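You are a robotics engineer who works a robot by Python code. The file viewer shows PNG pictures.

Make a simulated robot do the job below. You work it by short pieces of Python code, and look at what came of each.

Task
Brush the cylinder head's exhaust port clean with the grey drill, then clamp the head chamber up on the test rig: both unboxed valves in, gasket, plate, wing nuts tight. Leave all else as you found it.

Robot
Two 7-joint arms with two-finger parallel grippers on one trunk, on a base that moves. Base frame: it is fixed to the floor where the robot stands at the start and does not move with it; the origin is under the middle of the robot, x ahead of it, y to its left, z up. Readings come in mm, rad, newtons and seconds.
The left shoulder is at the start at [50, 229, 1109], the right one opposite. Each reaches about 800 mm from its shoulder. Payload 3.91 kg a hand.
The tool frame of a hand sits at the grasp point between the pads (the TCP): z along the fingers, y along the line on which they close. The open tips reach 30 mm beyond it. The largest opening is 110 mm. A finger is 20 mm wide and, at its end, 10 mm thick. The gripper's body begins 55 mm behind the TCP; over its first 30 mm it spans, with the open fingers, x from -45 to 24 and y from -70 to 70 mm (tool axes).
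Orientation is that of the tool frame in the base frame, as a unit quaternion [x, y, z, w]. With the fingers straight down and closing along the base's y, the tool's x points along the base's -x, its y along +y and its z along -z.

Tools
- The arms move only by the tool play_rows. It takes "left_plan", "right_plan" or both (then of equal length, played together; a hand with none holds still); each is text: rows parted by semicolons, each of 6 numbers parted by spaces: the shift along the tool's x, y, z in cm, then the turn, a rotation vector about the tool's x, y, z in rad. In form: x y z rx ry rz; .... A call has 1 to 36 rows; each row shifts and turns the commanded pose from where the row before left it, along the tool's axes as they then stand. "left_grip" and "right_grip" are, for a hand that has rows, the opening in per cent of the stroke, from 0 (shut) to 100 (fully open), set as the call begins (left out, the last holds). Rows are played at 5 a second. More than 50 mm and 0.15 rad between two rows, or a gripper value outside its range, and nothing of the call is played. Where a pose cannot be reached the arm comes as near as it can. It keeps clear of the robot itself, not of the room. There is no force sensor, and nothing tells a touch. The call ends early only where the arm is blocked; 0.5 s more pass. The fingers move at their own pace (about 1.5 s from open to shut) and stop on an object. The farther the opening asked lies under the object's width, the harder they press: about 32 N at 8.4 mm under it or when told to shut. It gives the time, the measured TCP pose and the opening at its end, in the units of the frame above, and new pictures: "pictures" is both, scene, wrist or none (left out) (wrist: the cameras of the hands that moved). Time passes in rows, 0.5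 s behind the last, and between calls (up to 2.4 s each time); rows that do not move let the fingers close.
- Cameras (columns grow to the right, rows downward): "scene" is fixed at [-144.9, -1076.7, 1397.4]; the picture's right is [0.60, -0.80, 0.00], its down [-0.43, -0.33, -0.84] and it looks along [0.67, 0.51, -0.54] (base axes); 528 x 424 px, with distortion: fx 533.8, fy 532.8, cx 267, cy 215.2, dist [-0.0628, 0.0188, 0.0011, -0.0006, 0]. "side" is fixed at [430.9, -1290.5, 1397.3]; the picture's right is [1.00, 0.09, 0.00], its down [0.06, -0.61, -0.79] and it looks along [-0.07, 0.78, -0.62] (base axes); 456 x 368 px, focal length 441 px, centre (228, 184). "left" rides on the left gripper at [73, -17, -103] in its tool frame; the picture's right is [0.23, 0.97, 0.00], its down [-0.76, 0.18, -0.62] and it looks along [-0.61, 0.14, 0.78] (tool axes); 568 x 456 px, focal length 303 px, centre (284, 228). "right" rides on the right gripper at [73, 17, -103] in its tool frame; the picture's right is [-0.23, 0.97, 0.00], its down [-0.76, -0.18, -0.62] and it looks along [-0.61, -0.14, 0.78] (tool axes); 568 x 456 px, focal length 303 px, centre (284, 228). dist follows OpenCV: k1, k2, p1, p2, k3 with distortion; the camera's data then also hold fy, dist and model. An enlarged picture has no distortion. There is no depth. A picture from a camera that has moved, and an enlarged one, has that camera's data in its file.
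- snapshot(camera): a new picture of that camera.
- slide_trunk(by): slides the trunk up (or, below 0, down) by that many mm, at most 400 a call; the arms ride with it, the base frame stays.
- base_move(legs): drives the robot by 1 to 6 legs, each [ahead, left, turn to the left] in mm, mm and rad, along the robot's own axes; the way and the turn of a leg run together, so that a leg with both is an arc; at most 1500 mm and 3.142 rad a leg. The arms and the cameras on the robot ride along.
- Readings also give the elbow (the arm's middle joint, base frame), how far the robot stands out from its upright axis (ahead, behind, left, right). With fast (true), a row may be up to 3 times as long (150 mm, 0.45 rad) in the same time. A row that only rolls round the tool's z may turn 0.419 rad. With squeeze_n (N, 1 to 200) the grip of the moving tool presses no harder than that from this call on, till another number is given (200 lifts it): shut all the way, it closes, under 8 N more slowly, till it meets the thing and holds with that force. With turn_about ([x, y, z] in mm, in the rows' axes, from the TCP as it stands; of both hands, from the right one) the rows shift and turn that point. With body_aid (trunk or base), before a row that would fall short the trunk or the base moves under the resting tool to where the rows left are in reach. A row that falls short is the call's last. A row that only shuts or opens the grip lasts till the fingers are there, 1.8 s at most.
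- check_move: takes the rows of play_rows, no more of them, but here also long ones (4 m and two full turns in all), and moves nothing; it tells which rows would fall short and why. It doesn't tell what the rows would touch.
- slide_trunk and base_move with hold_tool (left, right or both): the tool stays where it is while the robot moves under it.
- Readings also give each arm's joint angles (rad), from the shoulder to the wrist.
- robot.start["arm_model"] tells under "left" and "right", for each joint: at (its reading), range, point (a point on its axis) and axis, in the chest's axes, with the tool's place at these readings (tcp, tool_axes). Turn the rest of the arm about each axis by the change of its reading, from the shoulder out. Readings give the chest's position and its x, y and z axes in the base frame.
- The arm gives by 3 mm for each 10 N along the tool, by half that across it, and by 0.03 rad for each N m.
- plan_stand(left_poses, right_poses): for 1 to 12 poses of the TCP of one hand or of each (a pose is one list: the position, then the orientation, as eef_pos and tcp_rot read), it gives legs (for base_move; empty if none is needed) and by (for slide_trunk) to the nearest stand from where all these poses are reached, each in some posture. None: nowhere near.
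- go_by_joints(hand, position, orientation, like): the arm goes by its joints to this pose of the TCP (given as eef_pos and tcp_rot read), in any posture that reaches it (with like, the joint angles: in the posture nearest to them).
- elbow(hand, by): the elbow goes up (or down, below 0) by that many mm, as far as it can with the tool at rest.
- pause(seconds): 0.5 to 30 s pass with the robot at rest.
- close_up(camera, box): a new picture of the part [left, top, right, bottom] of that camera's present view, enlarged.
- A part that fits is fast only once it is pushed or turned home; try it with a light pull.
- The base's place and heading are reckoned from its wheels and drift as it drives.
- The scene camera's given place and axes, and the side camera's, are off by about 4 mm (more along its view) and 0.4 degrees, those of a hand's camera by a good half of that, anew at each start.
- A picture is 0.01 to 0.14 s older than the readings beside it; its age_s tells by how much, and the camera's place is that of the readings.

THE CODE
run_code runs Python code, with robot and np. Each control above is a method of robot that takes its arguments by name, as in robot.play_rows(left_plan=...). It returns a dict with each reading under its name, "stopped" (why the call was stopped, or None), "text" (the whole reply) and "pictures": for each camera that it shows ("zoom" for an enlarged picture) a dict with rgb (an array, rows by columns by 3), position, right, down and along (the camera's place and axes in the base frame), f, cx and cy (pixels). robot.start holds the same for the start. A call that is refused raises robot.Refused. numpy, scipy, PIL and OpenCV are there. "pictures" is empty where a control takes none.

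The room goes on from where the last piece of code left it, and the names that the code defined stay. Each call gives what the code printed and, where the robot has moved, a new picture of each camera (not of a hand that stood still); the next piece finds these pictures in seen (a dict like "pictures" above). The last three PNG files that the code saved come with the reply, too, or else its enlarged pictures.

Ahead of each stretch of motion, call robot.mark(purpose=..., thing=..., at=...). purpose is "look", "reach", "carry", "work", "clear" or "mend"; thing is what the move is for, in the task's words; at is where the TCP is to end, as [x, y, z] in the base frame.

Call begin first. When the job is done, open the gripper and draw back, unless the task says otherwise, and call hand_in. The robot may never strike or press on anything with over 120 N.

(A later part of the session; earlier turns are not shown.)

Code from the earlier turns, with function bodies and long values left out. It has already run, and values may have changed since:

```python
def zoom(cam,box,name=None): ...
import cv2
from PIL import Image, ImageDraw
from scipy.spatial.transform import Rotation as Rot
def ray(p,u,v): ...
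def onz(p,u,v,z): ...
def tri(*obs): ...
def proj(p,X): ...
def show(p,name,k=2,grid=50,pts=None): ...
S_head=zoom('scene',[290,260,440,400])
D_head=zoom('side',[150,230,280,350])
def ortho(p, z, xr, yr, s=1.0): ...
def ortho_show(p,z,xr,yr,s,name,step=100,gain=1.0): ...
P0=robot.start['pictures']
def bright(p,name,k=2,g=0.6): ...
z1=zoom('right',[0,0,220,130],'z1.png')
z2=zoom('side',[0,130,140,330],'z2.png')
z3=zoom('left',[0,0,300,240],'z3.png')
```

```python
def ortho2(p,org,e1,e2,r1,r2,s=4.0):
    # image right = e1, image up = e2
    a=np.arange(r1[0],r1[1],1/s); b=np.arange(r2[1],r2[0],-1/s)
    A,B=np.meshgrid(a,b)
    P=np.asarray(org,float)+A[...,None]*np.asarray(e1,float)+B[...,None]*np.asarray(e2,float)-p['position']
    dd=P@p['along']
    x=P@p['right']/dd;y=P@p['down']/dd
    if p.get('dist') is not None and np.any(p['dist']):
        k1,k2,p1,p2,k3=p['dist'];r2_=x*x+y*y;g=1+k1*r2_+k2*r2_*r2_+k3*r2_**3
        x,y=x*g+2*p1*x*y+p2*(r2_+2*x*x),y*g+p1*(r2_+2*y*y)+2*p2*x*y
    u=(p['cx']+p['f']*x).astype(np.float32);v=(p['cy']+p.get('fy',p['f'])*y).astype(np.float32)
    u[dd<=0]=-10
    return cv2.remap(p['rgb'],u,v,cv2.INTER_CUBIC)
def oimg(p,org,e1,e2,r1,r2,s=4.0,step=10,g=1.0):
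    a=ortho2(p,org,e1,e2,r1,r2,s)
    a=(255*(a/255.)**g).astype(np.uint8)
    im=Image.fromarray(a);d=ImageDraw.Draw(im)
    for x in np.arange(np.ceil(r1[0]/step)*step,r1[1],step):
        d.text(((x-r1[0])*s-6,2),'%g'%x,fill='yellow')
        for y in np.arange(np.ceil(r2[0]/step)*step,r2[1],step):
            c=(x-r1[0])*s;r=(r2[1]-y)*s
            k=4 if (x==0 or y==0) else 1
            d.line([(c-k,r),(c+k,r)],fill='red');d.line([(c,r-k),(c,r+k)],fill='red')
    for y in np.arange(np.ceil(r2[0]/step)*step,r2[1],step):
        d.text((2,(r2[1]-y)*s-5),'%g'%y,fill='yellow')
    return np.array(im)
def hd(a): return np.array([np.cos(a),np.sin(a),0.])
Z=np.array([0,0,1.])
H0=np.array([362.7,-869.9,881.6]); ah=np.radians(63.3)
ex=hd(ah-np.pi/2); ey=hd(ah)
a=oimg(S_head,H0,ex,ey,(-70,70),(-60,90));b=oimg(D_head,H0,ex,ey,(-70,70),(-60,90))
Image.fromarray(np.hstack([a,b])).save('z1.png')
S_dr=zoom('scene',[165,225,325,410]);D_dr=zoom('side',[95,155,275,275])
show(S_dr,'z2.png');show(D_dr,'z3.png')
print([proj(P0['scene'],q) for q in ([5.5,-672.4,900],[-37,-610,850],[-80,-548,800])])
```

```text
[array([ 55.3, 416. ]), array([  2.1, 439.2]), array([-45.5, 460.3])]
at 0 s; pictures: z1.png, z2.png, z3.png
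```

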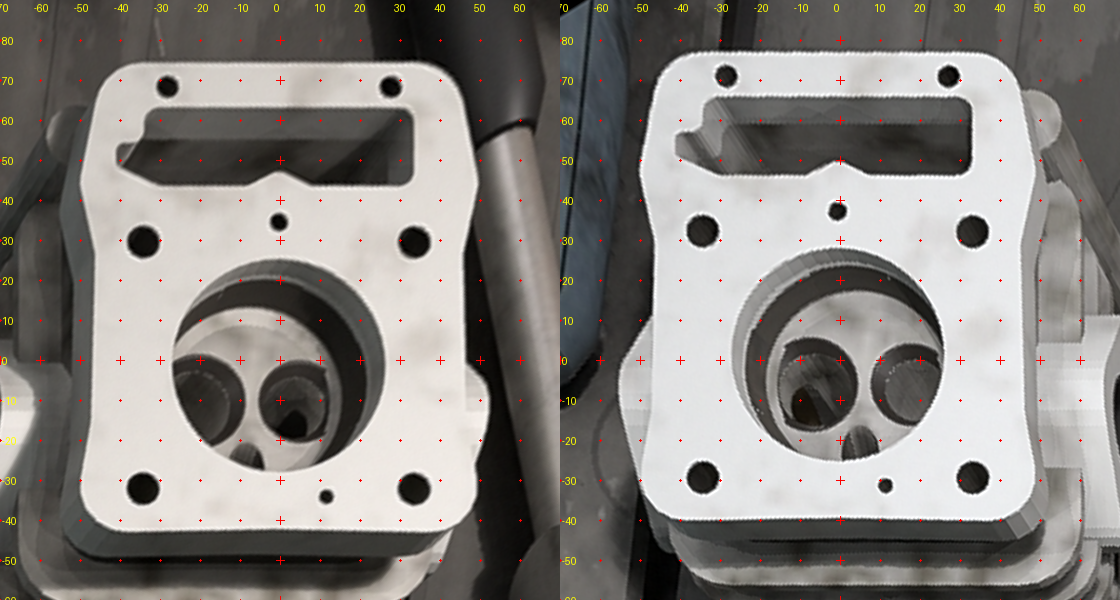

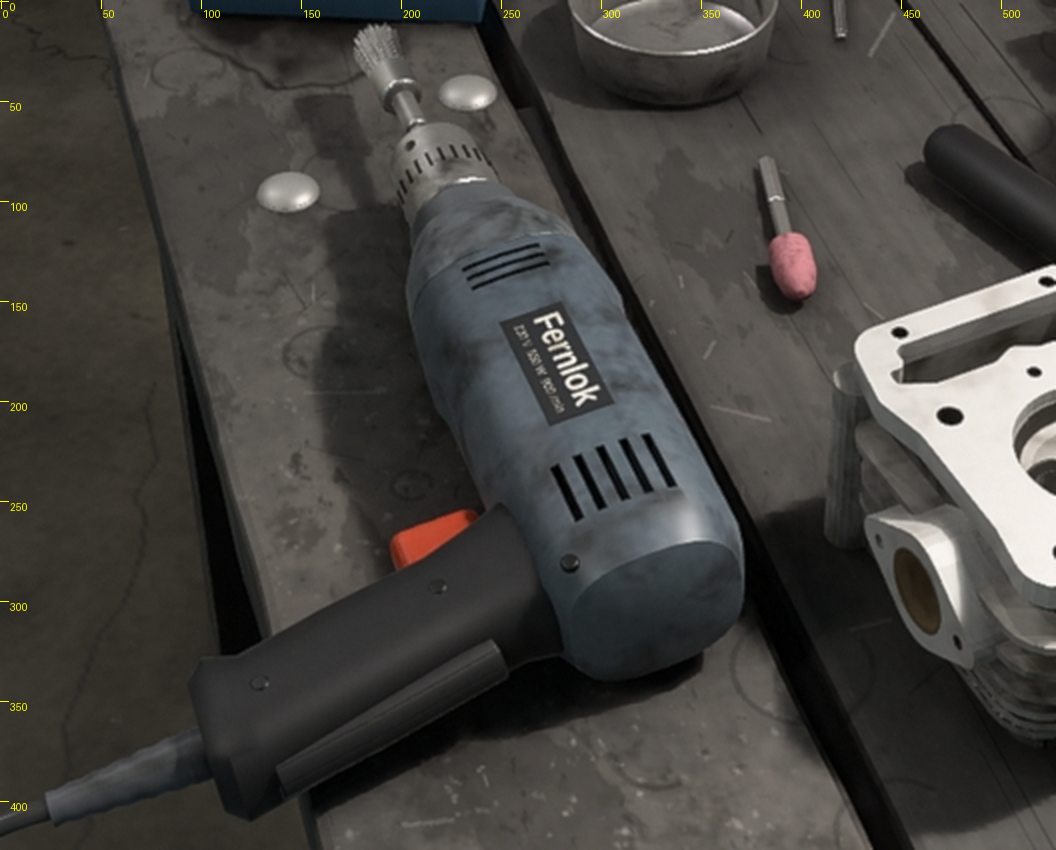

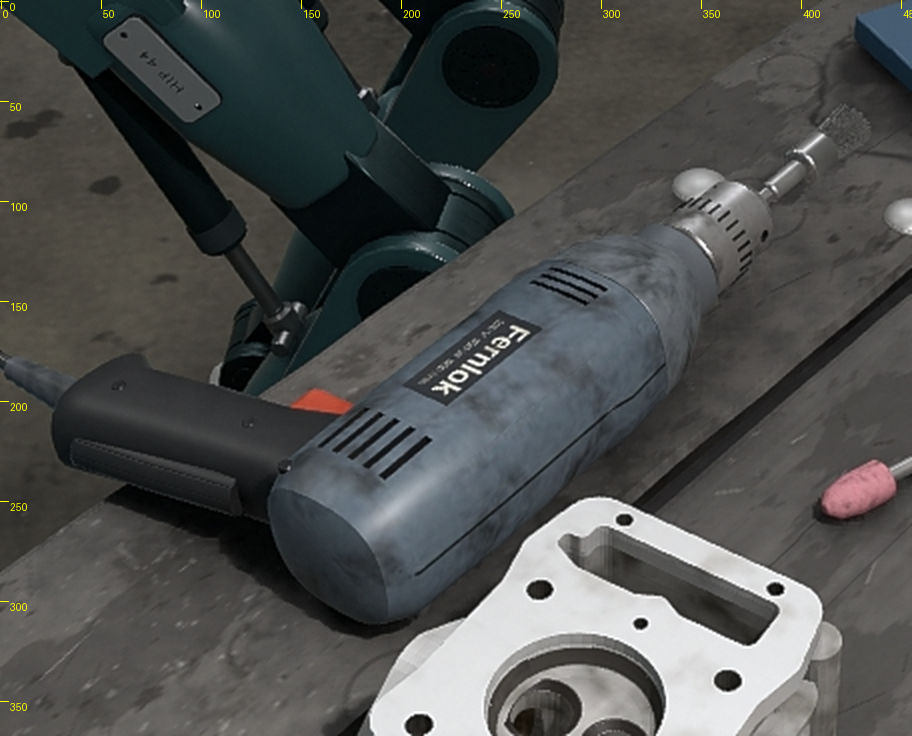

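```python
def T2(pa,a,pb,b,k=2): return tri((pa,a[0]/k-.25,a[1]/k-.25),(pb,b[0]/k-.25,b[1]/k-.25))
for n,a,b in [('screw butt',(260,683),(119,385)),('screw mid',(437,586),(248,423)),('screw body',(569,563),(285,466)),
 ('trig tip',(393,537),(312,390)),('pad top low',(278,767),(76,438)),('pad top hi',(497,641),(236,482)),('label c1',(500,321),(497,311)),('label c2',(613,403),(446,404)),('label c3',(562,303),(541,326)),('label c4',(550,424),(402,386)),
 ('brush tip',(374,38),(855,121)),('relief end',(50,807),(4,362))]:
    print(n,T2(S_dr,a,D_dr,b))
U=hd(-0.603);V=hd(-0.603+np.pi/2)
a=oimg(S_dr,[0,0,838],-V,U,(120,560),(470,740),s=2.2,step=20);b=oimg(D_dr,[0,0,838],-V,U,(120,560),(470,740),s=2.2,step=20)
Image.fromarray(np.vstack([a,b])).save('z1.png')
Sp=zoom('scene',[305,310,375,385]);Dp=zoom('side',[205,275,275,345])
show(Sp,'z2.png');show(Dp,'z3.png')
```

```text
screw butt (array([ 170.9, -703.1,  838.9]), [1.3, 1.3])
screw mid (array([ 225.5, -724.3,  845. ]), [0.8, 0.8])
screw body (array([ 247.8, -757.1,  857.3]), [1.1, 1.1])
trig tip (array([ 240.4, -692.5,  833.1]), [0.9, 0.9])
pad top low (array([ 158.4, -721.2,  828.1]), [1.4, 1.4])
pad top hi (array([ 225.6, -747. ,  837.2]), [1.4, 1.4])
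label c1 (array([ 309.6, -680. ,  866.7]), [0.7, 0.7])
label c2 (array([ 300.1, -733.6,  868.7]), [1.2, 1.2])
label c3 (array([ 327.2, -691.6,  869.5]), [1.7, 1.7])
label c4 (array([ 282.6, -722.6,  866.2]), [0.7, 0.7])
brush tip (array([ 436.5, -507.7,  836.8]), [0.8, 0.8])
relief end (array([ 113.9, -673.7,  819.3]), [1.3, 1.3])
at 0 s; pictures: z1.png, z2.png, z3.png
```

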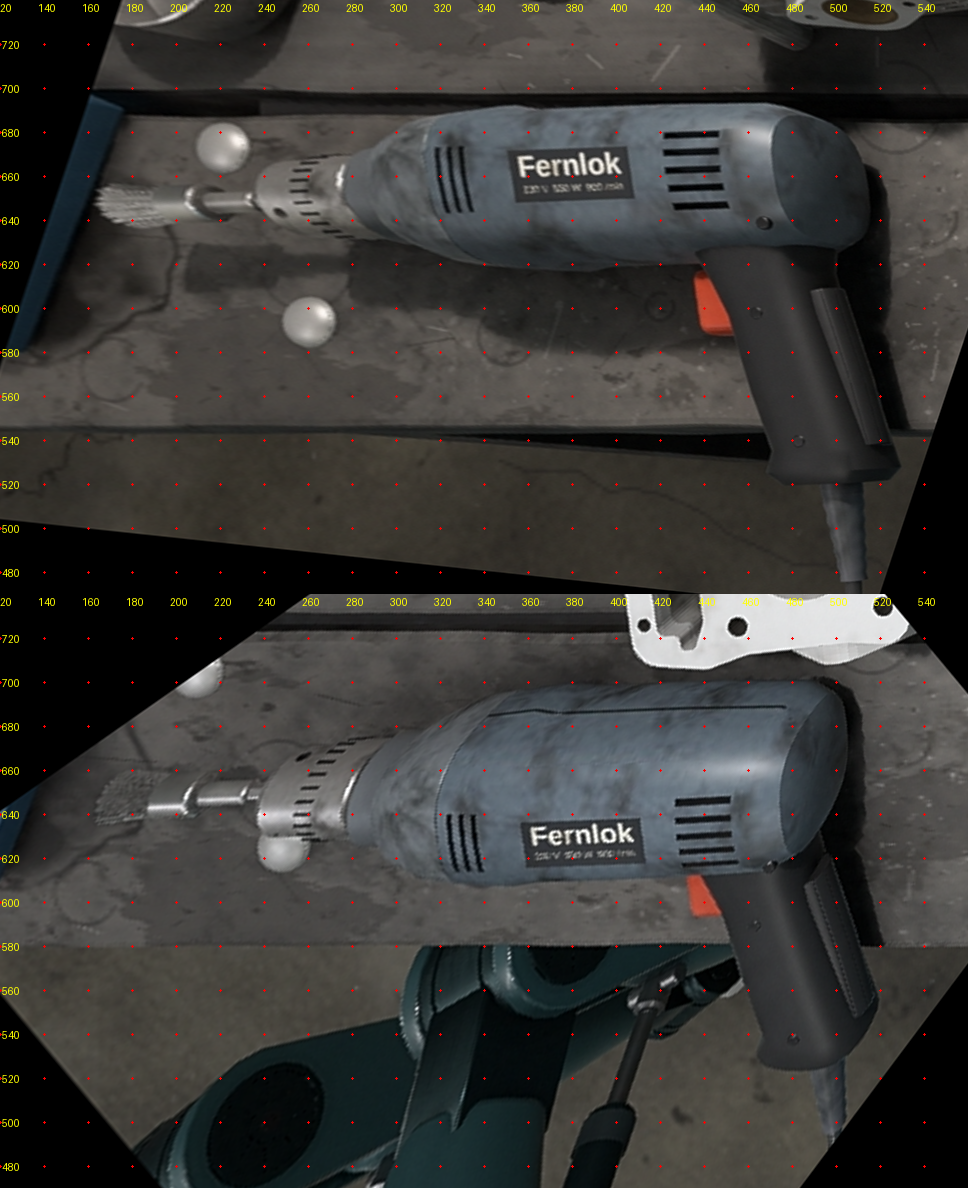

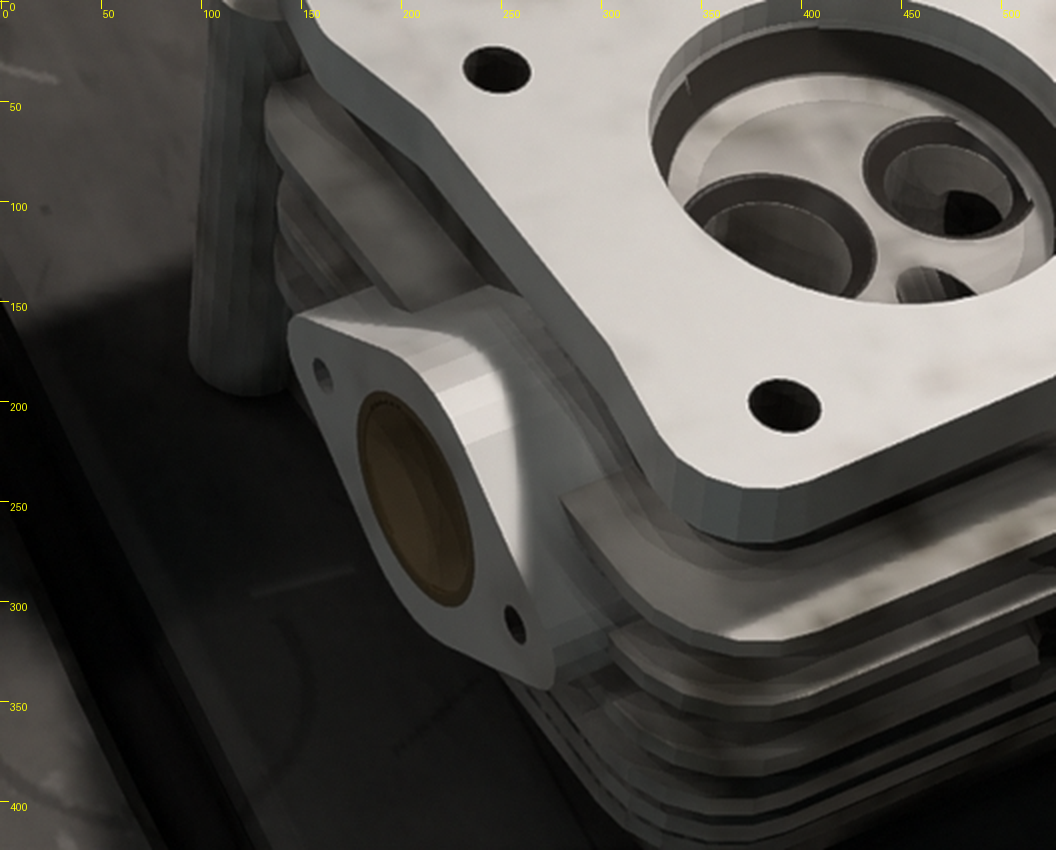

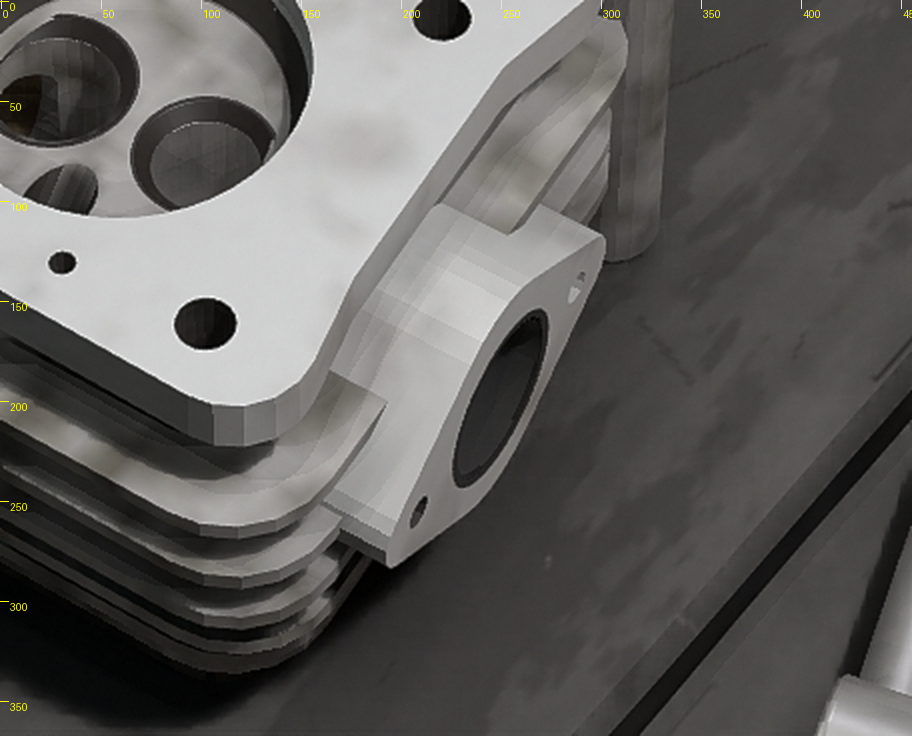

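```python
def onplane(p,u,v,P,n):
    o,d=ray(p,u,v);return o+d*((np.asarray(P)-o)@n)/(d@n)
Rh=np.stack([ex,ey,Z],1)
def toH(X): return Rh.T@(X-H0)
a=toH(onplane(Sp,415/2-.25,498/2-.25,H0-1.2*ey,ey));b=toH(onplane(Dp,501/2-.25,398/2-.25,H0+1.2*ey,ey));print(a,b)
i1=oimg(Sp,H0+a[0]*ex,-ey,Z,(-70,70),(-90,10),s=4);i2=oimg(Dp,H0+b[0]*ex,ey,Z,(-70,70),(-90,10),s=4)
Image.fromarray(np.hstack([i1,i2])).save('z1.png')
# seats
Sc=zoom('scene',[345,305,395,345]);Dc=zoom('side',[185,262,235,302])
Image.fromarray(np.hstack([Sc['rgb'][:368],Dc['rgb'][:368]])).resize((1476,552),Image.LANCZOS).save('z2.png')
ims=[]
for z in (-14,-18,-22):
    ims.append(np.vstack([oimg(Sc,H0+z*Z,ex,ey,(-30,30),(-25,25),s=7,step=5),oimg(Dc,H0+z*Z,ex,ey,(-30,30),(-25,25),s=7,step=5)]))
Image.fromarray(np.hstack(ims)).save('z3.png')
```

```text
[-62.7  -1.2 -32.1] [ 61.9   1.2 -31.3]
at 0 s; pictures: z1.png, z2.png, z3.png
```

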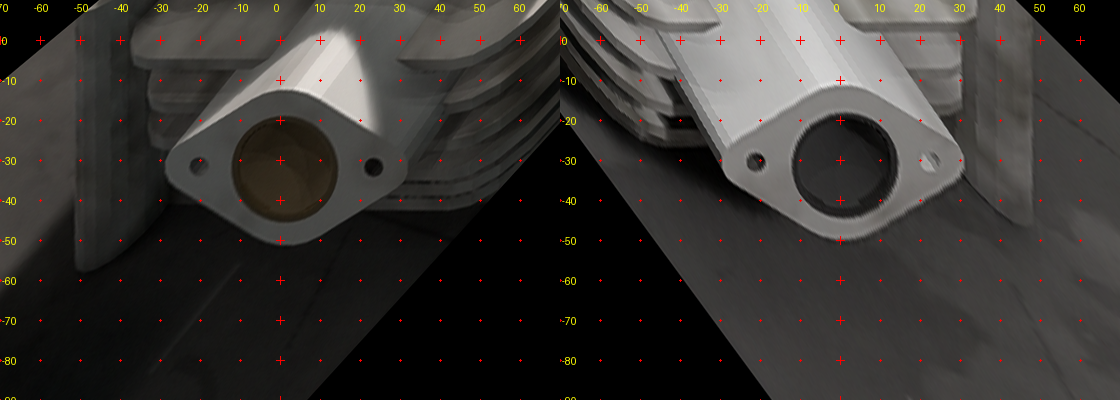

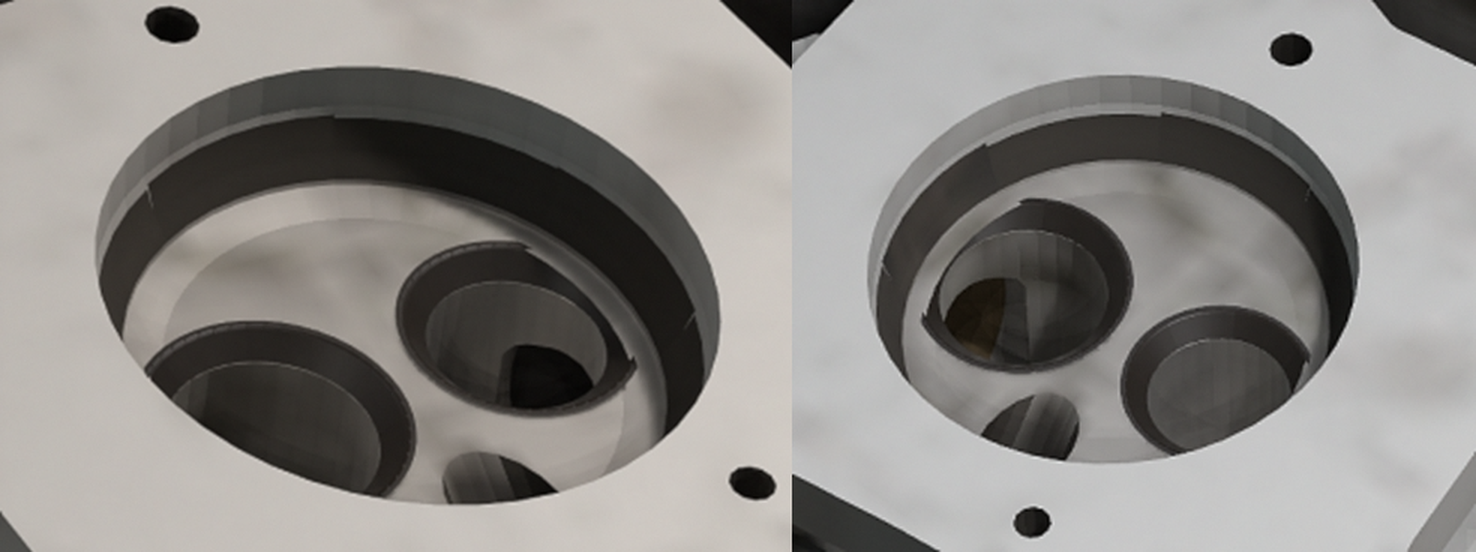

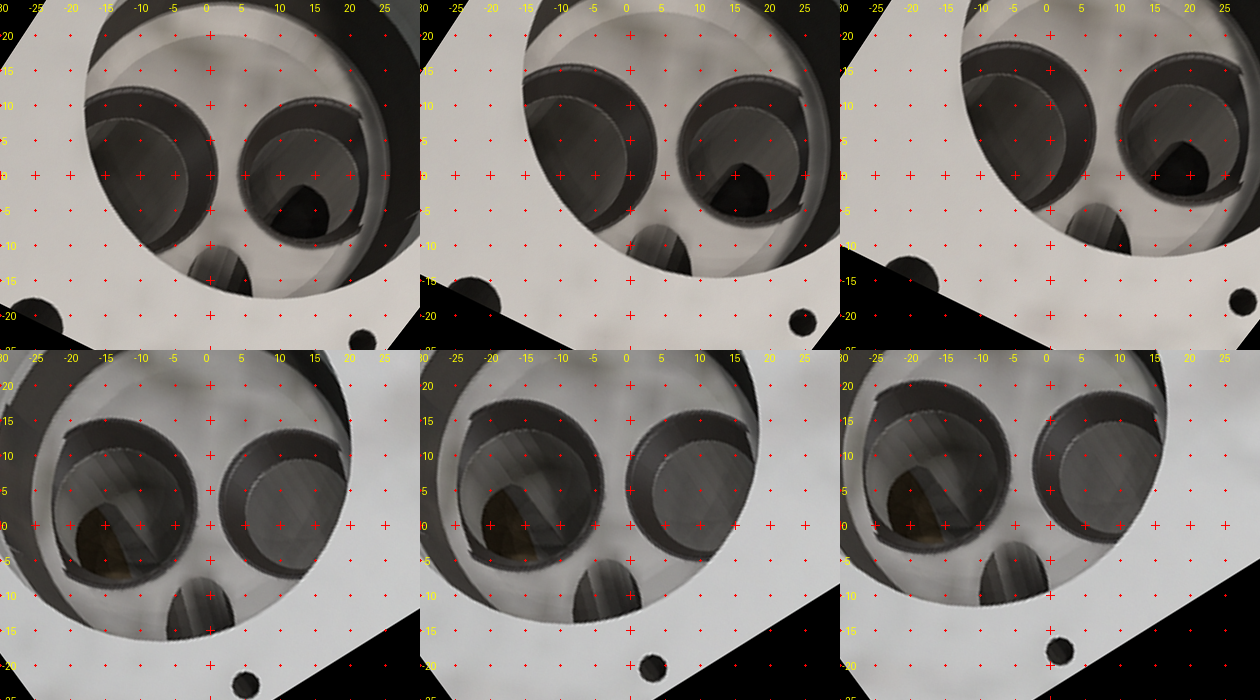

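```python
import time
from scipy.optimize import least_squares
AM=robot.start['arm_model']
def fk(hand,q,full=False):
    m=AM[hand];R=np.eye(3);t=np.zeros(3);pts=[]
    for i in range(7):
        a=np.array(m['axis'][i]);a=a/np.linalg.norm(a);p=np.array(m['point'][i])
        pts.append(R@p+t)
        Ri=Rot.from_rotvec(a*(q[i]-m['at'][i])).as_matrix()
        t=t+R@(p-Ri@p);R=R@Ri
    Rt=Rot.from_matrix(np.array(m['tool_axes']).T).as_matrix()
    if full: return R@np.array(m['tcp'])+t,R@Rt,pts
    return R@np.array(m['tcp'])+t,R@Rt
def ik(hand,p,R,q0,w=0.5):
    lo,hi=np.array(AM[hand]['range']).T
    q0=np.clip(q0,lo+.021,hi-.021)
    def f(q):
        pp,RR=fk(hand,q);return np.r_[pp-p,200*Rot.from_matrix(RR@R.T).as_rotvec(),w*(q-q0)]
    s=least_squares(f,q0,bounds=(lo+.02,hi-.02),max_nfev=60)
    return s.x,np.linalg.norm(s.fun[:6])
def B(u,v,z=0): return U*u+V*v+Z*z
def toB(X): return np.array([X@U,X@V,X[2]])
def Rdown(hx): # tool x heading (base frame)
    x=hd(hx);z=-Z;return np.stack([x,np.cross(z,x),z],1)
def quat(R): return Rot.from_matrix(R).as_quat()
def pose(p,R): return [float(a) for a in p]+[float(a) for a in quat(R)]
for q in [(443,43),(817,388),(920,317),(973,372)]:
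    print('floor',toB(onz(z3 if False else P0['left'],*(proj(P0['left'],onz(z3,q[0]/2,q[1]/2,0))),0)))
Lp=[pose(H0+12*ey+19*Z,Rdown(ah)),pose(B(637,-190,920),Rdown(-0.603)),pose([522,-415,1030],Rdown(0.597))]
Rp=[pose(B(598,-470,845),Rdown(-0.603+0.26+np.pi)),pose(B(578,-550,875),Rdown(-0.603+0.26+np.pi))]
r=robot.plan_stand(left_poses=Lp,right_poses=Rp);print(r['text'])
r=robot.plan_stand(right_poses=[pose(B(938,-622,840),Rdown(-0.603+np.pi))]);print(r['text'])
r=robot.plan_stand(left_poses=[pose(B(1160,113,850),Rdown(-0.603+np.pi))]);print(r['text'])
r=robot.plan_stand(left_poses=[pose(B(1067,98,870),Rdown(-0.603+np.pi))]);print(r['text'])
pv=zoom('scene',[455,370,528,424])
a=onz(pv,95,232,807.5);b=onz(pv,443,179,815.5);print(a,b,np.linalg.norm(a-b),toB(a),toB(b),np.linalg.norm(onz(pv,424,117,815.5)-b)*0,np.hypot(462-424,241-117)/pv['f']*((b-pv['position'])@pv['along']))
```

```text
floor [ 716.6 -136.7    0. ]
floor [702.2 233.    0. ]
floor [585.4 256.    0. ]
floor [584.  321.5   0. ]
legs: [[-75.0, -525.0, 0.0], [0.0, 0.0, -1.047]]
by: 0.0
legs: [[150.0, -375.0, 0.0]]
by: -100.0
legs: None
by: None
legs: [[300.0, -150.0, 0.0], [0.0, 0.0, -1.571]]
by: -100.0
[  381.  -1016.6   807.5] [  426.  -1066.4   815.5] 67.59765551889984 [ 890.3 -621.2  807.5] [ 955.6 -636.7  815.5] 0.0 24.82942101903846
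at 0 s; pictures: scene, side, 039_zoom.png
```

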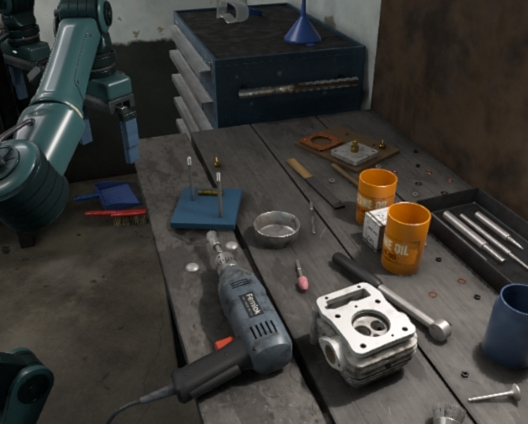

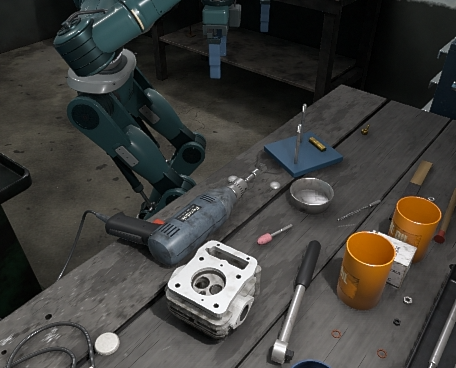

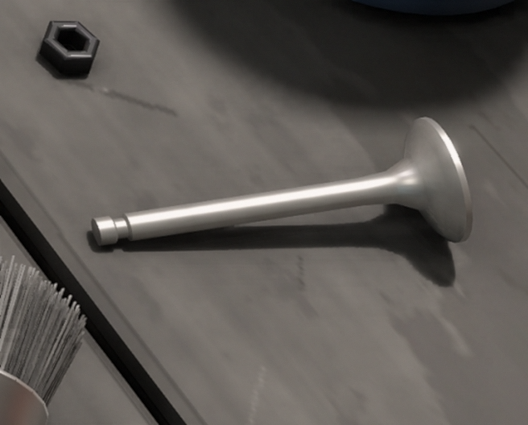

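```python
robot.mark(purpose="reach",thing="cylinder head and grey drill",at=[238,-343,1015])
r=robot.base_move(legs=[[0,0,-0.9]])
print(r['text'])
ST=r
```

```text
clock: 2.6
left_eef_pos: [237.4, -342.0, 1013.9]
left_tcp_rot: [0.433, 0.902, 0.002, 0.0]
left_gripper_width: 109.9
left_joint angles: [1.716, 0.173, -1.438, 1.585, 1.717, -1.726, 1.433]
left_elbow: [422.0, -113.3, 1157.9]
right_eef_pos: [-100.1, -495.6, 1039.7]
right_tcp_rot: [0.433, 0.901, -0.001, 0.001]
right_gripper_width: 110.1
right_joint angles: [1.035, 1.456, -0.564, 2.096, -1.374, 2.009, -2.487]
right_elbow: [-355.0, -410.4, 1098.8]
trunk travel left (down, up): [-329.0, 174.0]
robot x, y, heading: [0.1, 1.0, -0.896]
stands out: [461.0, 295.0, 318.0, 601.0]
chest position: [-0.7, 0.5, 1108.0]
chest axes: [[0.6248, -0.7808, 0.0001], [0.7808, 0.6248, 0.0001], [-0.0001, 0.0, 1.0]]
at 3 s; pictures: scene, right, left, side
```

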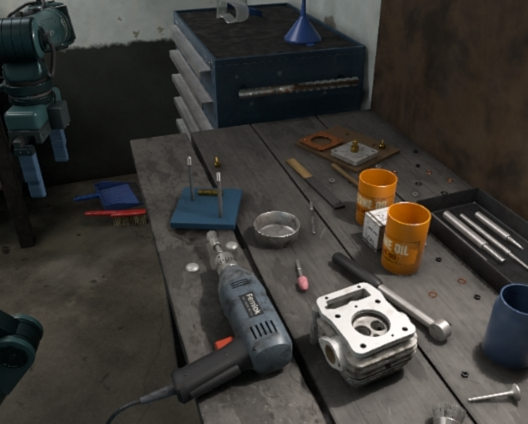

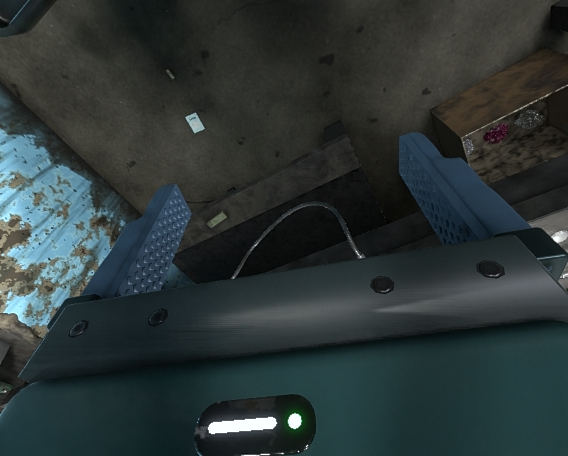

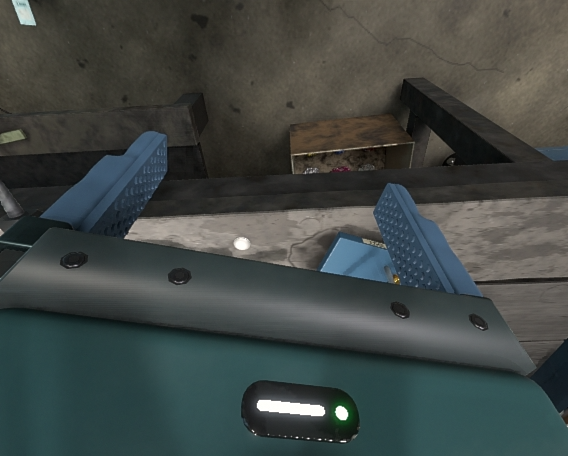

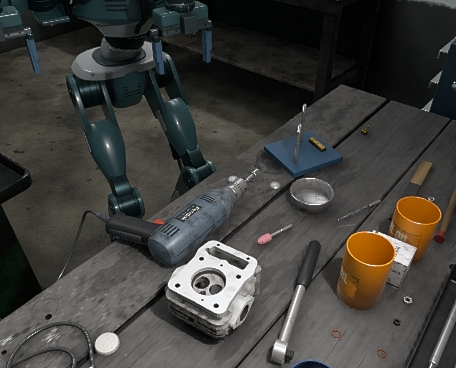

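```python
P1=dict(seen)
bright(P1['right'],'z1.png',g=0.55)
a=oimg(P1['right'],[0,0,0],-V,U,(-300,1700),(-300,1000),s=0.55,step=100,g=0.55);Image.fromarray(a).save('z2.png')
z=zoom('left',[0,60,260,260]);bright(z,'z3.png',g=0.5);zl=z
print('drawer corner',[toB(x) for x in [tri((P1['left'],201,93),(P1['right'],341,121),(P0['right'],179,8))[0]]],tri((P1['left'],201,93),(P1['right'],341,121),(P0['right'],179,8))[1])
print('drawer corner2',[toB(x) for x in [tri((P1['left'],197,137),(P1['right'],358,166),(P0['right'],158,57))[0]]],tri((P1['left'],197,137),(P1['right'],358,166),(P0['right'],158,57))[1])
```

```text
drawer corner [array([ 577.3, -437.2,   29.2])] [2.1, 1.2, 1.6]
drawer corner2 [array([ 686.8, -442.6,  173.9])] [12.7, 8.2, 7.7]
at 3 s; pictures: z1.png, z2.png, z3.png
```

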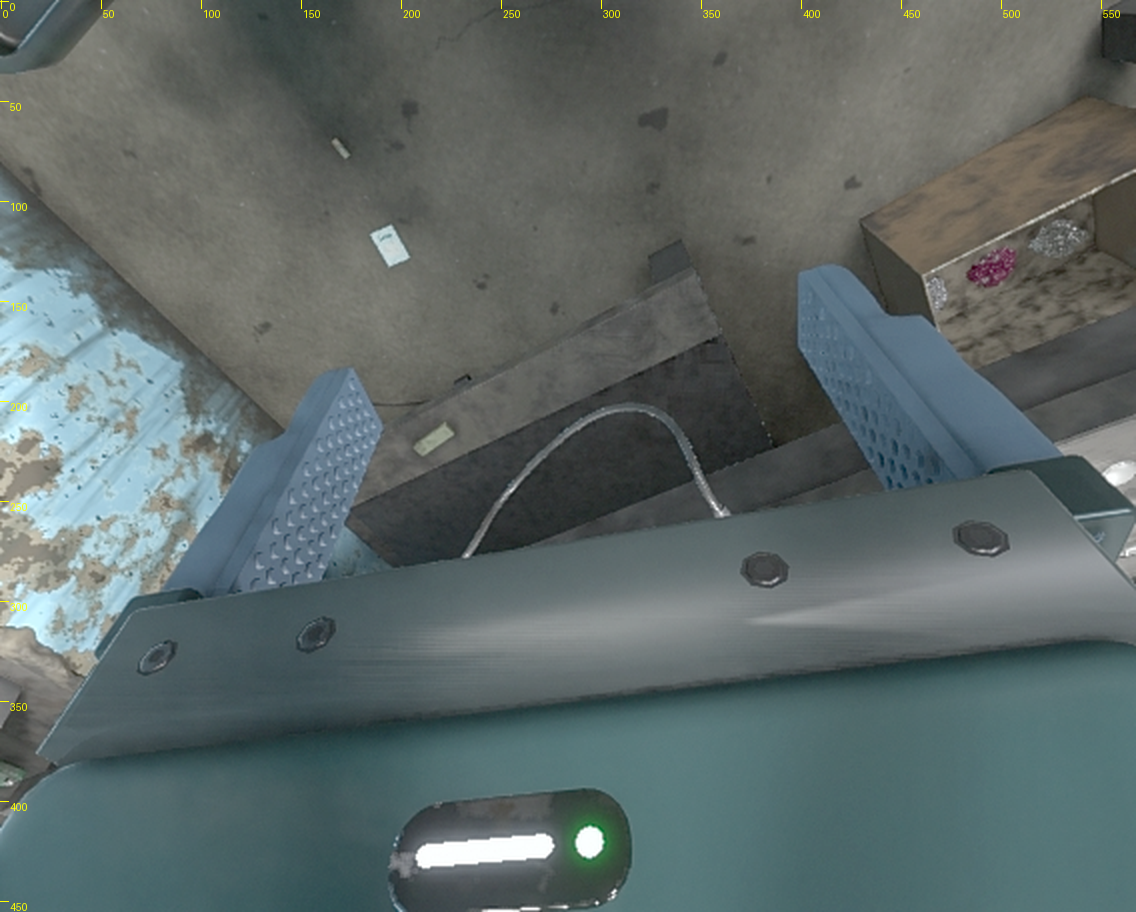

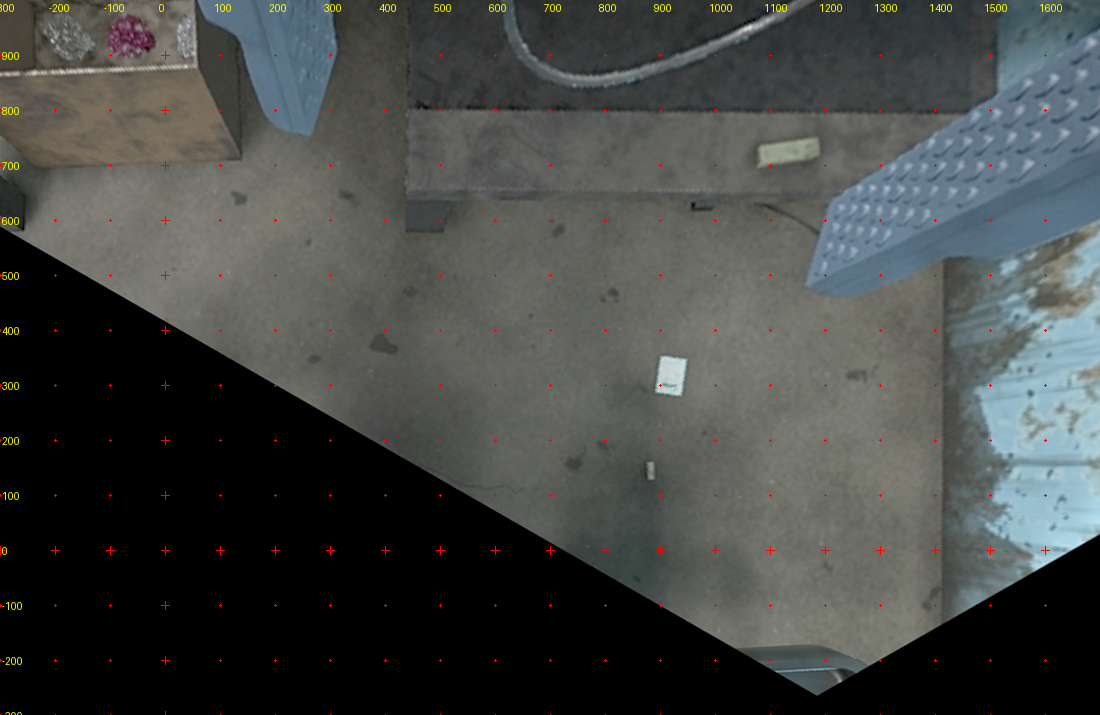

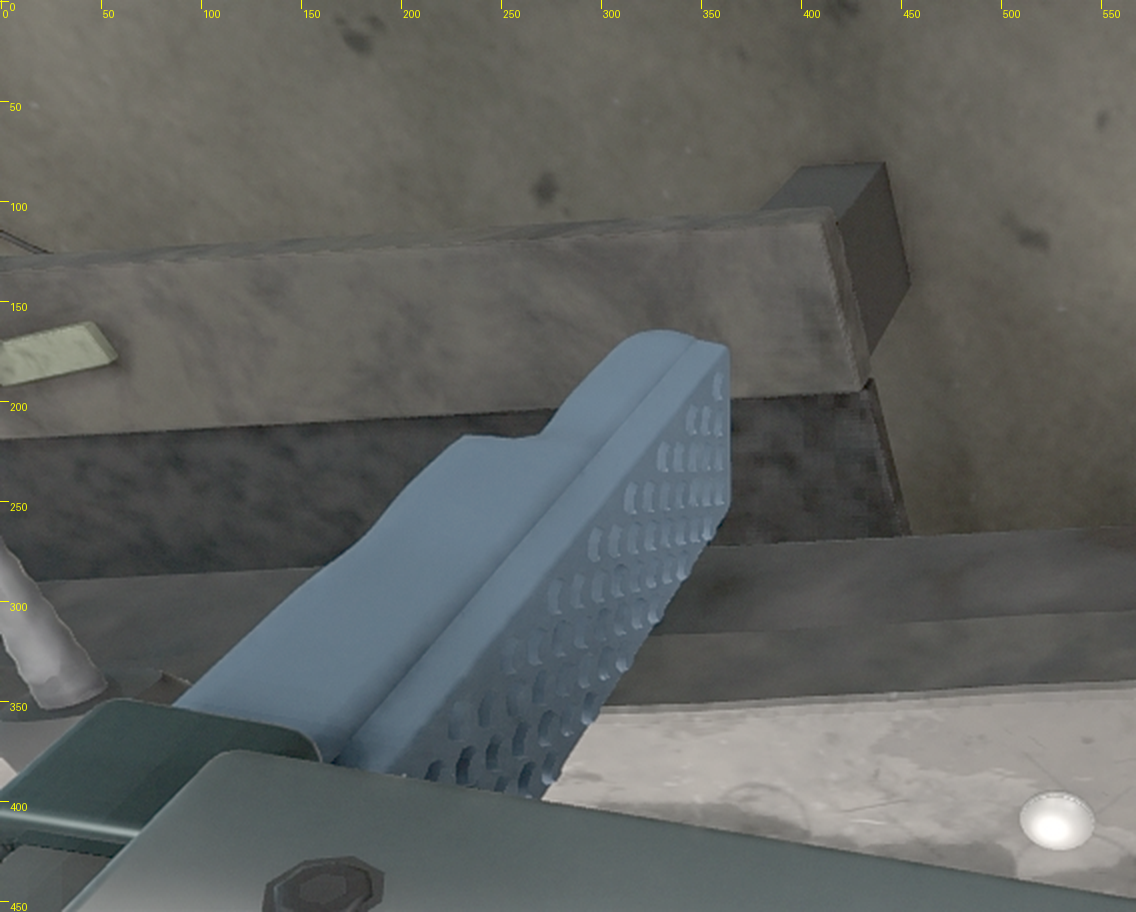

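```python
Y=np.array([0,1.,0])
for n,px,y in [('hip disc',(85,115),-190),('ring front',(136,62),0),('ring rear',(68,80),-60),('thigh front',(150,157),-130),('knee front',(195,185),-130),('Lknee front',(205,140),130),('Lknee disc',(190,154),75),('Lthigh',(165,95),130),('thigh',(120,115),-130)]:
    print(n,onplane(P0['side'],*px,[0,y,0],Y))
# cord: triangulate by curves
def curve_tri(pa,A,pb,Bp):
    Bp=np.array(Bp,float);t=np.linspace(0,len(Bp)-1,200);Bi=np.stack([np.interp(t,np.arange(len(Bp)),Bp[:,i]) for i in (0,1)],1)
    for a in A:
        best=min((tri((pa,*a),(pb,*b)) for b in Bi),key=lambda r:r[1][0]);print(toB(best[0]),best[1])
curve_tri(P0['side'],[(97,216),(88,211),(82,222),(75,245),(67,262),(59,279)],P1['right'],[(360,255),(350,238),(340,215),(328,205),(313,203),(295,210),(270,228),(250,250),(234,278)])
bright(zoom('side',[40,0,260,230]),'z1.png')
```

```text
hip disc [ -91.4 -190.   760.2]
ring front [ 23.2   0.  848.1]
ring rear [-182.5  -60.   806.6]
thigh front [  68.5 -130.   580. ]
knee front [ 211.8 -130.   474.1]
Lknee front [211.8 130.  489.9]
Lknee disc [160.9  75.  459.2]
Lthigh [ 72.7 130.  672.4]
thigh [  -8.3 -130.   731.1]
[ 470.4 -485.   808.1] [0.0, 0.0]
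[ 441.1 -485.7  805.1] [0.0, 0.0]
[ 414.  -491.1  762.6] [0.1, 0.1]
[ 414.1 -520.   716.7] [0.0, 0.0]
[ 421.7 -550.3  694.9] [0.3, 0.3]
[ 433.4 -582.5  678.5] [0.3, 0.3]
at 3 s; pictures: z1.png
```

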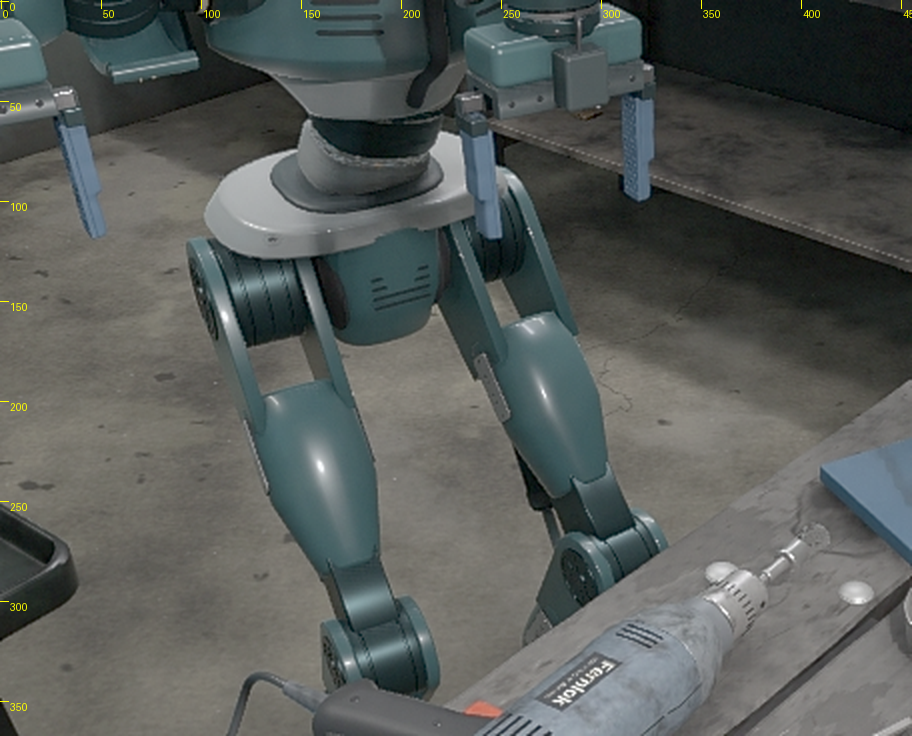

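```python
def Rz(a): return Rot.from_rotvec([0,0,a]).as_matrix()
def chest(u,v,psi,z=1108): return B(u,v,z),Rz(-0.603+psi)
def solve(hand,C,p,R,q0):
    return ik(hand,C[1].T@(np.asarray(p)-C[0]),C[1].T@R,np.array(q0))
def margin(hand,q):
    lo,hi=np.array(AM[hand]['range']).T;return np.minimum(q-lo,hi-q)
def seq(hand,C,poses,q0,n=6,verbose=False):
    q=np.array(q0);p,R=fk(hand,q);p=C[0]+C[1]@p;R=C[1]@R;out=[]
    for P,RR in poses:
        rv=Rot.from_matrix(R.T@RR).as_rotvec();worst=0
        for t in np.linspace(0,1,n+1)[1:]:
            q,e=solve(hand,C,p+(P-p)*t,R@Rot.from_rotvec(rv*t).as_matrix(),q);worst=max(worst,e)
        p,R=np.array(P),RR
        el=C[0]+C[1]@fk(hand,q,True)[2][3]
        out.append((round(worst,1),round(margin(hand,q).min(),2)))
        if verbose: print(hand,np.array2string(q,precision=2),'err %.1f'%worst,'elbow',toB(el))
    return out
aB=-0.603
Ls=[(H0+12*ey+19*Z,Rdown(ah+np.pi)),(B(640,-185,930),Rdown(aB+np.pi)),(np.array([525,-416,1030]),Rdown(0.597+np.pi))]
Rs=[(B(598,-470,840),Rdown(aB+0.234+np.pi)),(B(578,-560,875),Rdown(aB+0.234+np.pi))]
for u,v,psi,z in [(290,-330,-.3,1108),(290,-380,-.15,1108),(290,-380,-.15,1200),(280,-400,0,1108),(280,-400,0,1200),(260,-380,-.3,1200),(290,-330,-.3,1200)]:
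    C=chest(u,v,psi,z);print((u,v,psi,z))
    seq('left',C,Ls,ST['left_joint angles'],verbose=True);seq('right',C,Rs,ST['right_joint angles'],verbose=True)
```

```text
(290, -330, -0.3, 1108)
left [ 1.83  0.01 -2.09  1.13  2.05 -1.24  2.98] err 0.0 elbow [ 689.7 -229.7 1178.6]
left [ 2.21  1.17 -2.21  2.46  1.69 -1.36  1.5 ] err 0.0 elbow [ 598.5  106.8 1179.2]
left [ 2.5   1.66 -2.02  2.26  1.83 -1.98  2.17] err 0.0 elbow [ 498.9  170.1 1095.7]
right [ 0.97  0.39 -1.24  2.05 -2.04  1.88 -2.18] err 0.0 elbow [ 476.2 -732.4  948.2]
right [ 0.99  0.69 -1.1   2.21 -1.89  1.89 -2.31] err 0.0 elbow [ 421.5 -801.5  977.7]
(290, -380, -0.15, 1108)
left [ 1.56  0.02 -1.61  1.13  1.57 -1.53  2.96] err 0.0 elbow [ 678.6 -220.1 1102.4]
left [ 1.62  1.21 -1.58  2.37  1.61 -1.59  1.31] err 0.0 elbow [ 542.9   99.4 1114.2]
left [ 1.82  1.52 -1.43  2.11  1.79 -1.9   1.98] err 0.0 elbow [ 452.9  139.1 1119.4]
right [ 0.95  0.39 -1.25  2.11 -2.05  1.89 -1.98] err 0.0 elbow [ 530.7 -749.9  943.1]
right [ 0.96  0.7  -1.1   2.32 -1.89  1.91 -2.08] err 0.0 elbow [ 482.8 -829.7  972.3]
(290, -380, -0.15, 1200)
left [ 1.39 -0.   -1.66  1.05  1.45 -1.41  2.93] err 0.0 elbow [ 671.5 -227.6 1141.9]
left [ 1.53  1.17 -1.85  2.32  1.34 -1.35  1.33] err 0.0 elbow [ 551.    93.8 1188.7]
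left [ 1.74  1.59 -1.66  2.18  1.61 -1.63  1.95] err 0.0 elbow [ 434.9  143.5 1200.6]
right [ 0.77  0.41 -1.33  1.98 -2.28  1.73 -2.11] err 0.0 elbow [ 494.3 -750.   994.5]
right [ 0.78  0.73 -1.22  2.21 -2.16  1.72 -2.19] err 0.0 elbow [ 450.3 -830.  1030.4]
(280, -400, 0, 1108)
left [ 1.55 -0.17 -1.61  0.91  1.58 -1.53  2.79] err 0.0 elbow [ 632.  -243.7 1101.8]
left [ 1.62  1.03 -1.58  2.21  1.61 -1.58  1.18] err 0.0 elbow [ 506.7   84.4 1115.9]
left [ 1.82  1.29 -1.49  1.94  1.76 -1.84  1.88] err 0.0 elbow [ 432.3  121.1 1135.5]
right [ 0.92  0.48 -1.2   2.17 -2.04  1.9  -1.87] err 0.0 elbow [ 560.3 -755.   941.9]
right [ 0.91  0.8  -1.05  2.39 -1.88  1.89 -1.96] err 0.0 elbow [ 515.3 -840.1  975.2]
(280, -400, 0, 1200)
left [ 1.38 -0.21 -1.66  0.82  1.47 -1.41  2.75] err 0.0 elbow [ 623.7 -254.1 1142. ]
left [ 1.54  1.   -1.83  2.17  1.4  -1.35  1.19] err 0.0 elbow [ 514.1   79.  1189.3]
left [ 1.74  1.33 -1.7   2.01  1.62 -1.59  1.87] err 0.0 elbow [ 421.   125.8 1213.1]
right [ 0.74  0.49 -1.28  2.03 -2.29  1.73 -2.01] err 0.0 elbow [ 523.7 -759.3  995. ]
right [ 0.72  0.82 -1.18  2.28 -2.17  1.71 -2.07] err 0.0 elbow [ 483.1 -843.8 1035.9]
(260, -380, -0.3, 1200)
left [ 1.39  0.2  -1.64  1.13  1.45 -1.4   2.95] err 0.0 elbow [ 676.8 -225.6 1143.1]
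left [ 1.48  1.38 -1.8   2.33  1.34 -1.36  1.28] err 0.0 elbow [ 537.1   89.1 1188.4]
left [ 1.66  1.77 -1.58  2.17  1.6  -1.65  1.89] err 0.0 elbow [ 425.5  130.6 1195.9]
right [ 0.87  0.22 -1.37  1.75 -2.24  1.7  -2.27] err 0.0 elbow [ 451.1 -731.1 1004.6]
right [ 0.89  0.51 -1.27  1.98 -2.14  1.73 -2.34] err 0.0 elbow [ 411.4 -807.6 1028.2]
(290, -330, -0.3, 1200)
left [ 1.23  0.05 -1.36  1.06  1.18 -1.56  2.98] err 0.0 elbow [ 685.1 -217.5 1100.4]
left [ 1.18  1.22 -1.49  2.41  1.26 -1.48  1.5 ] err 0.0 elbow [ 600.7  111.2 1153.4]
left [ 1.35  1.74 -1.29  2.34  1.64 -1.59  2.1 ] err 0.0 elbow [ 467.   178.3 1212.5]
right [ 0.8   0.4  -1.32  1.93 -2.26  1.71 -2.29] err 0.0 elbow [ 443.7 -726.4 1000.3]
right [ 0.82  0.7  -1.21  2.11 -2.13  1.7  -2.41] err 0.0 elbow [ 394.2 -796.1 1035.5]
at 3 s; pictures: none, as the robot has not moved
```

```python
def leg(frm,to):
    th=to[2]-frm[2]
    d=Rz(-(frm[2]+th/2))[:2,:2]@(np.array(to[:2])-np.array(frm[:2]))
    if abs(th)>1e-6: d=d*(th/2)/np.sin(th/2)
    return [float(d[0]),float(d[1]),float(th)]
def bpose(u,v,psi): return list(B(u,v)[:2])+[aB+psi]
robot.mark(purpose="reach",thing="cylinder head and grey drill",at=[float(x) for x in B(701,-407,1095)])
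r=robot.slide_trunk(by=80)
a=r['robot x, y, heading'];b=bpose(270,-130,0);c=bpose(285,-380,0)
r=robot.base_move(legs=[leg(a,b),leg(b,c)]);ST=r
print(r['text'],c)
```

```text
clock: 12.6
left_eef_pos: [347.5, -724.6, 1094.2]
left_tcp_rot: [0.296, 0.955, 0.0, 0.0]
left_gripper_width: 109.9
left_joint angles: [1.714, 0.173, -1.436, 1.585, 1.717, -1.728, 1.433]
left_elbow: [464.0, -454.3, 1232.4]
right_eef_pos: [68.7, -969.9, 1121.0]
right_tcp_rot: [0.296, 0.955, 0.0, 0.0]
right_gripper_width: 110.1
right_joint angles: [1.011, 1.447, -0.532, 2.094, -1.375, 2.019, -2.485]
right_elbow: [-197.2, -965.6, 1176.0]
trunk travel left (down, up): [-408.0, 95.0]
robot x, y, heading: [18.5, -467.1, -0.602]
stands out: [461.0, 295.0, 319.0, 601.0]
chest position: [20.8, -466.8, 1187.6]
chest axes: [[0.8238, -0.5669, 0.0], [0.5669, 0.8238, 0.0], [0.0, 0.0, 1.0]]
stopped in leg 2: the robot was blocked (the scanner: something stands in the base's way); the commanded pose is now the measured one [np.float64(19.232767624645078), np.float64(-474.610472545114), -0.603]
at 13 s; pictures: scene, right, left, side
```

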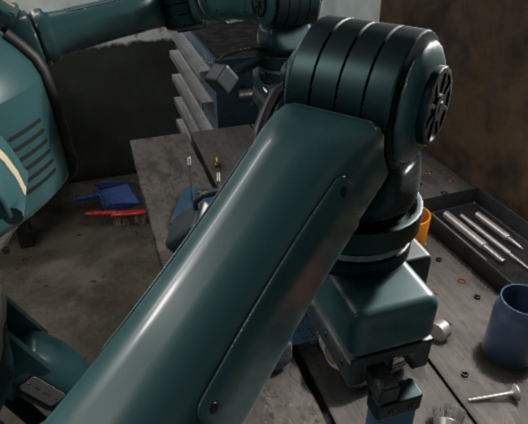

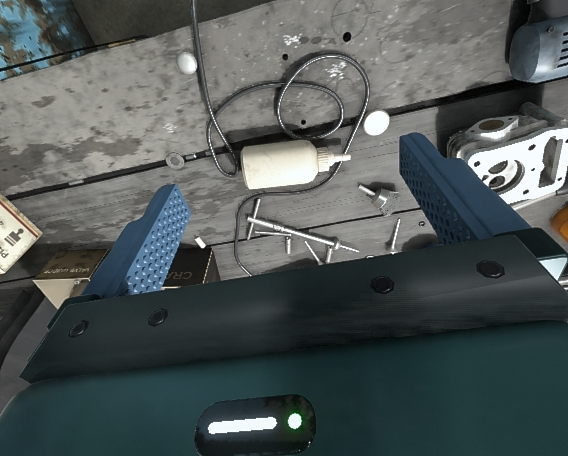

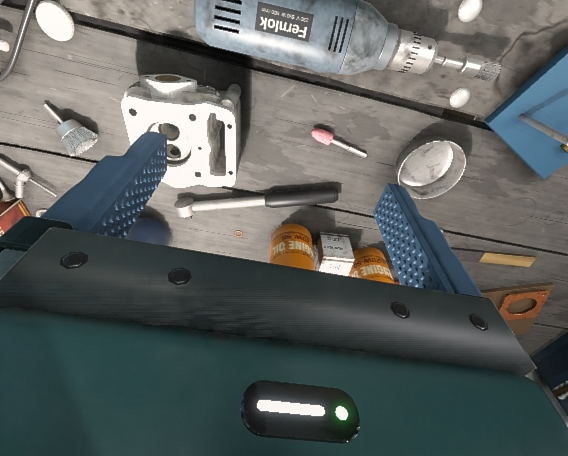

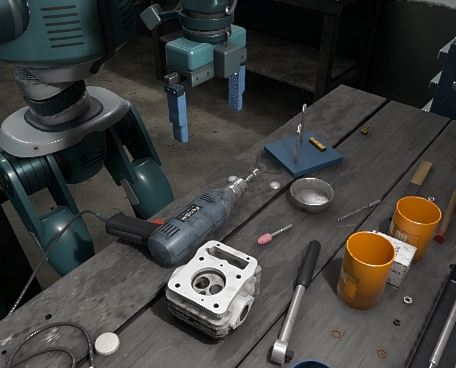

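```python
P2=dict(seen)
zr1=zoom('right',[200,160,440,300]);show(zr1,'z1.png')
zr2=zoom('right',[0,150,240,330]);show(zr2,'z2.png')
zl1=zoom('left',[0,60,200,240]);show(zl1,'z3.png')
```

```text
at 13 s; pictures: z1.png, z2.png, z3.png
```

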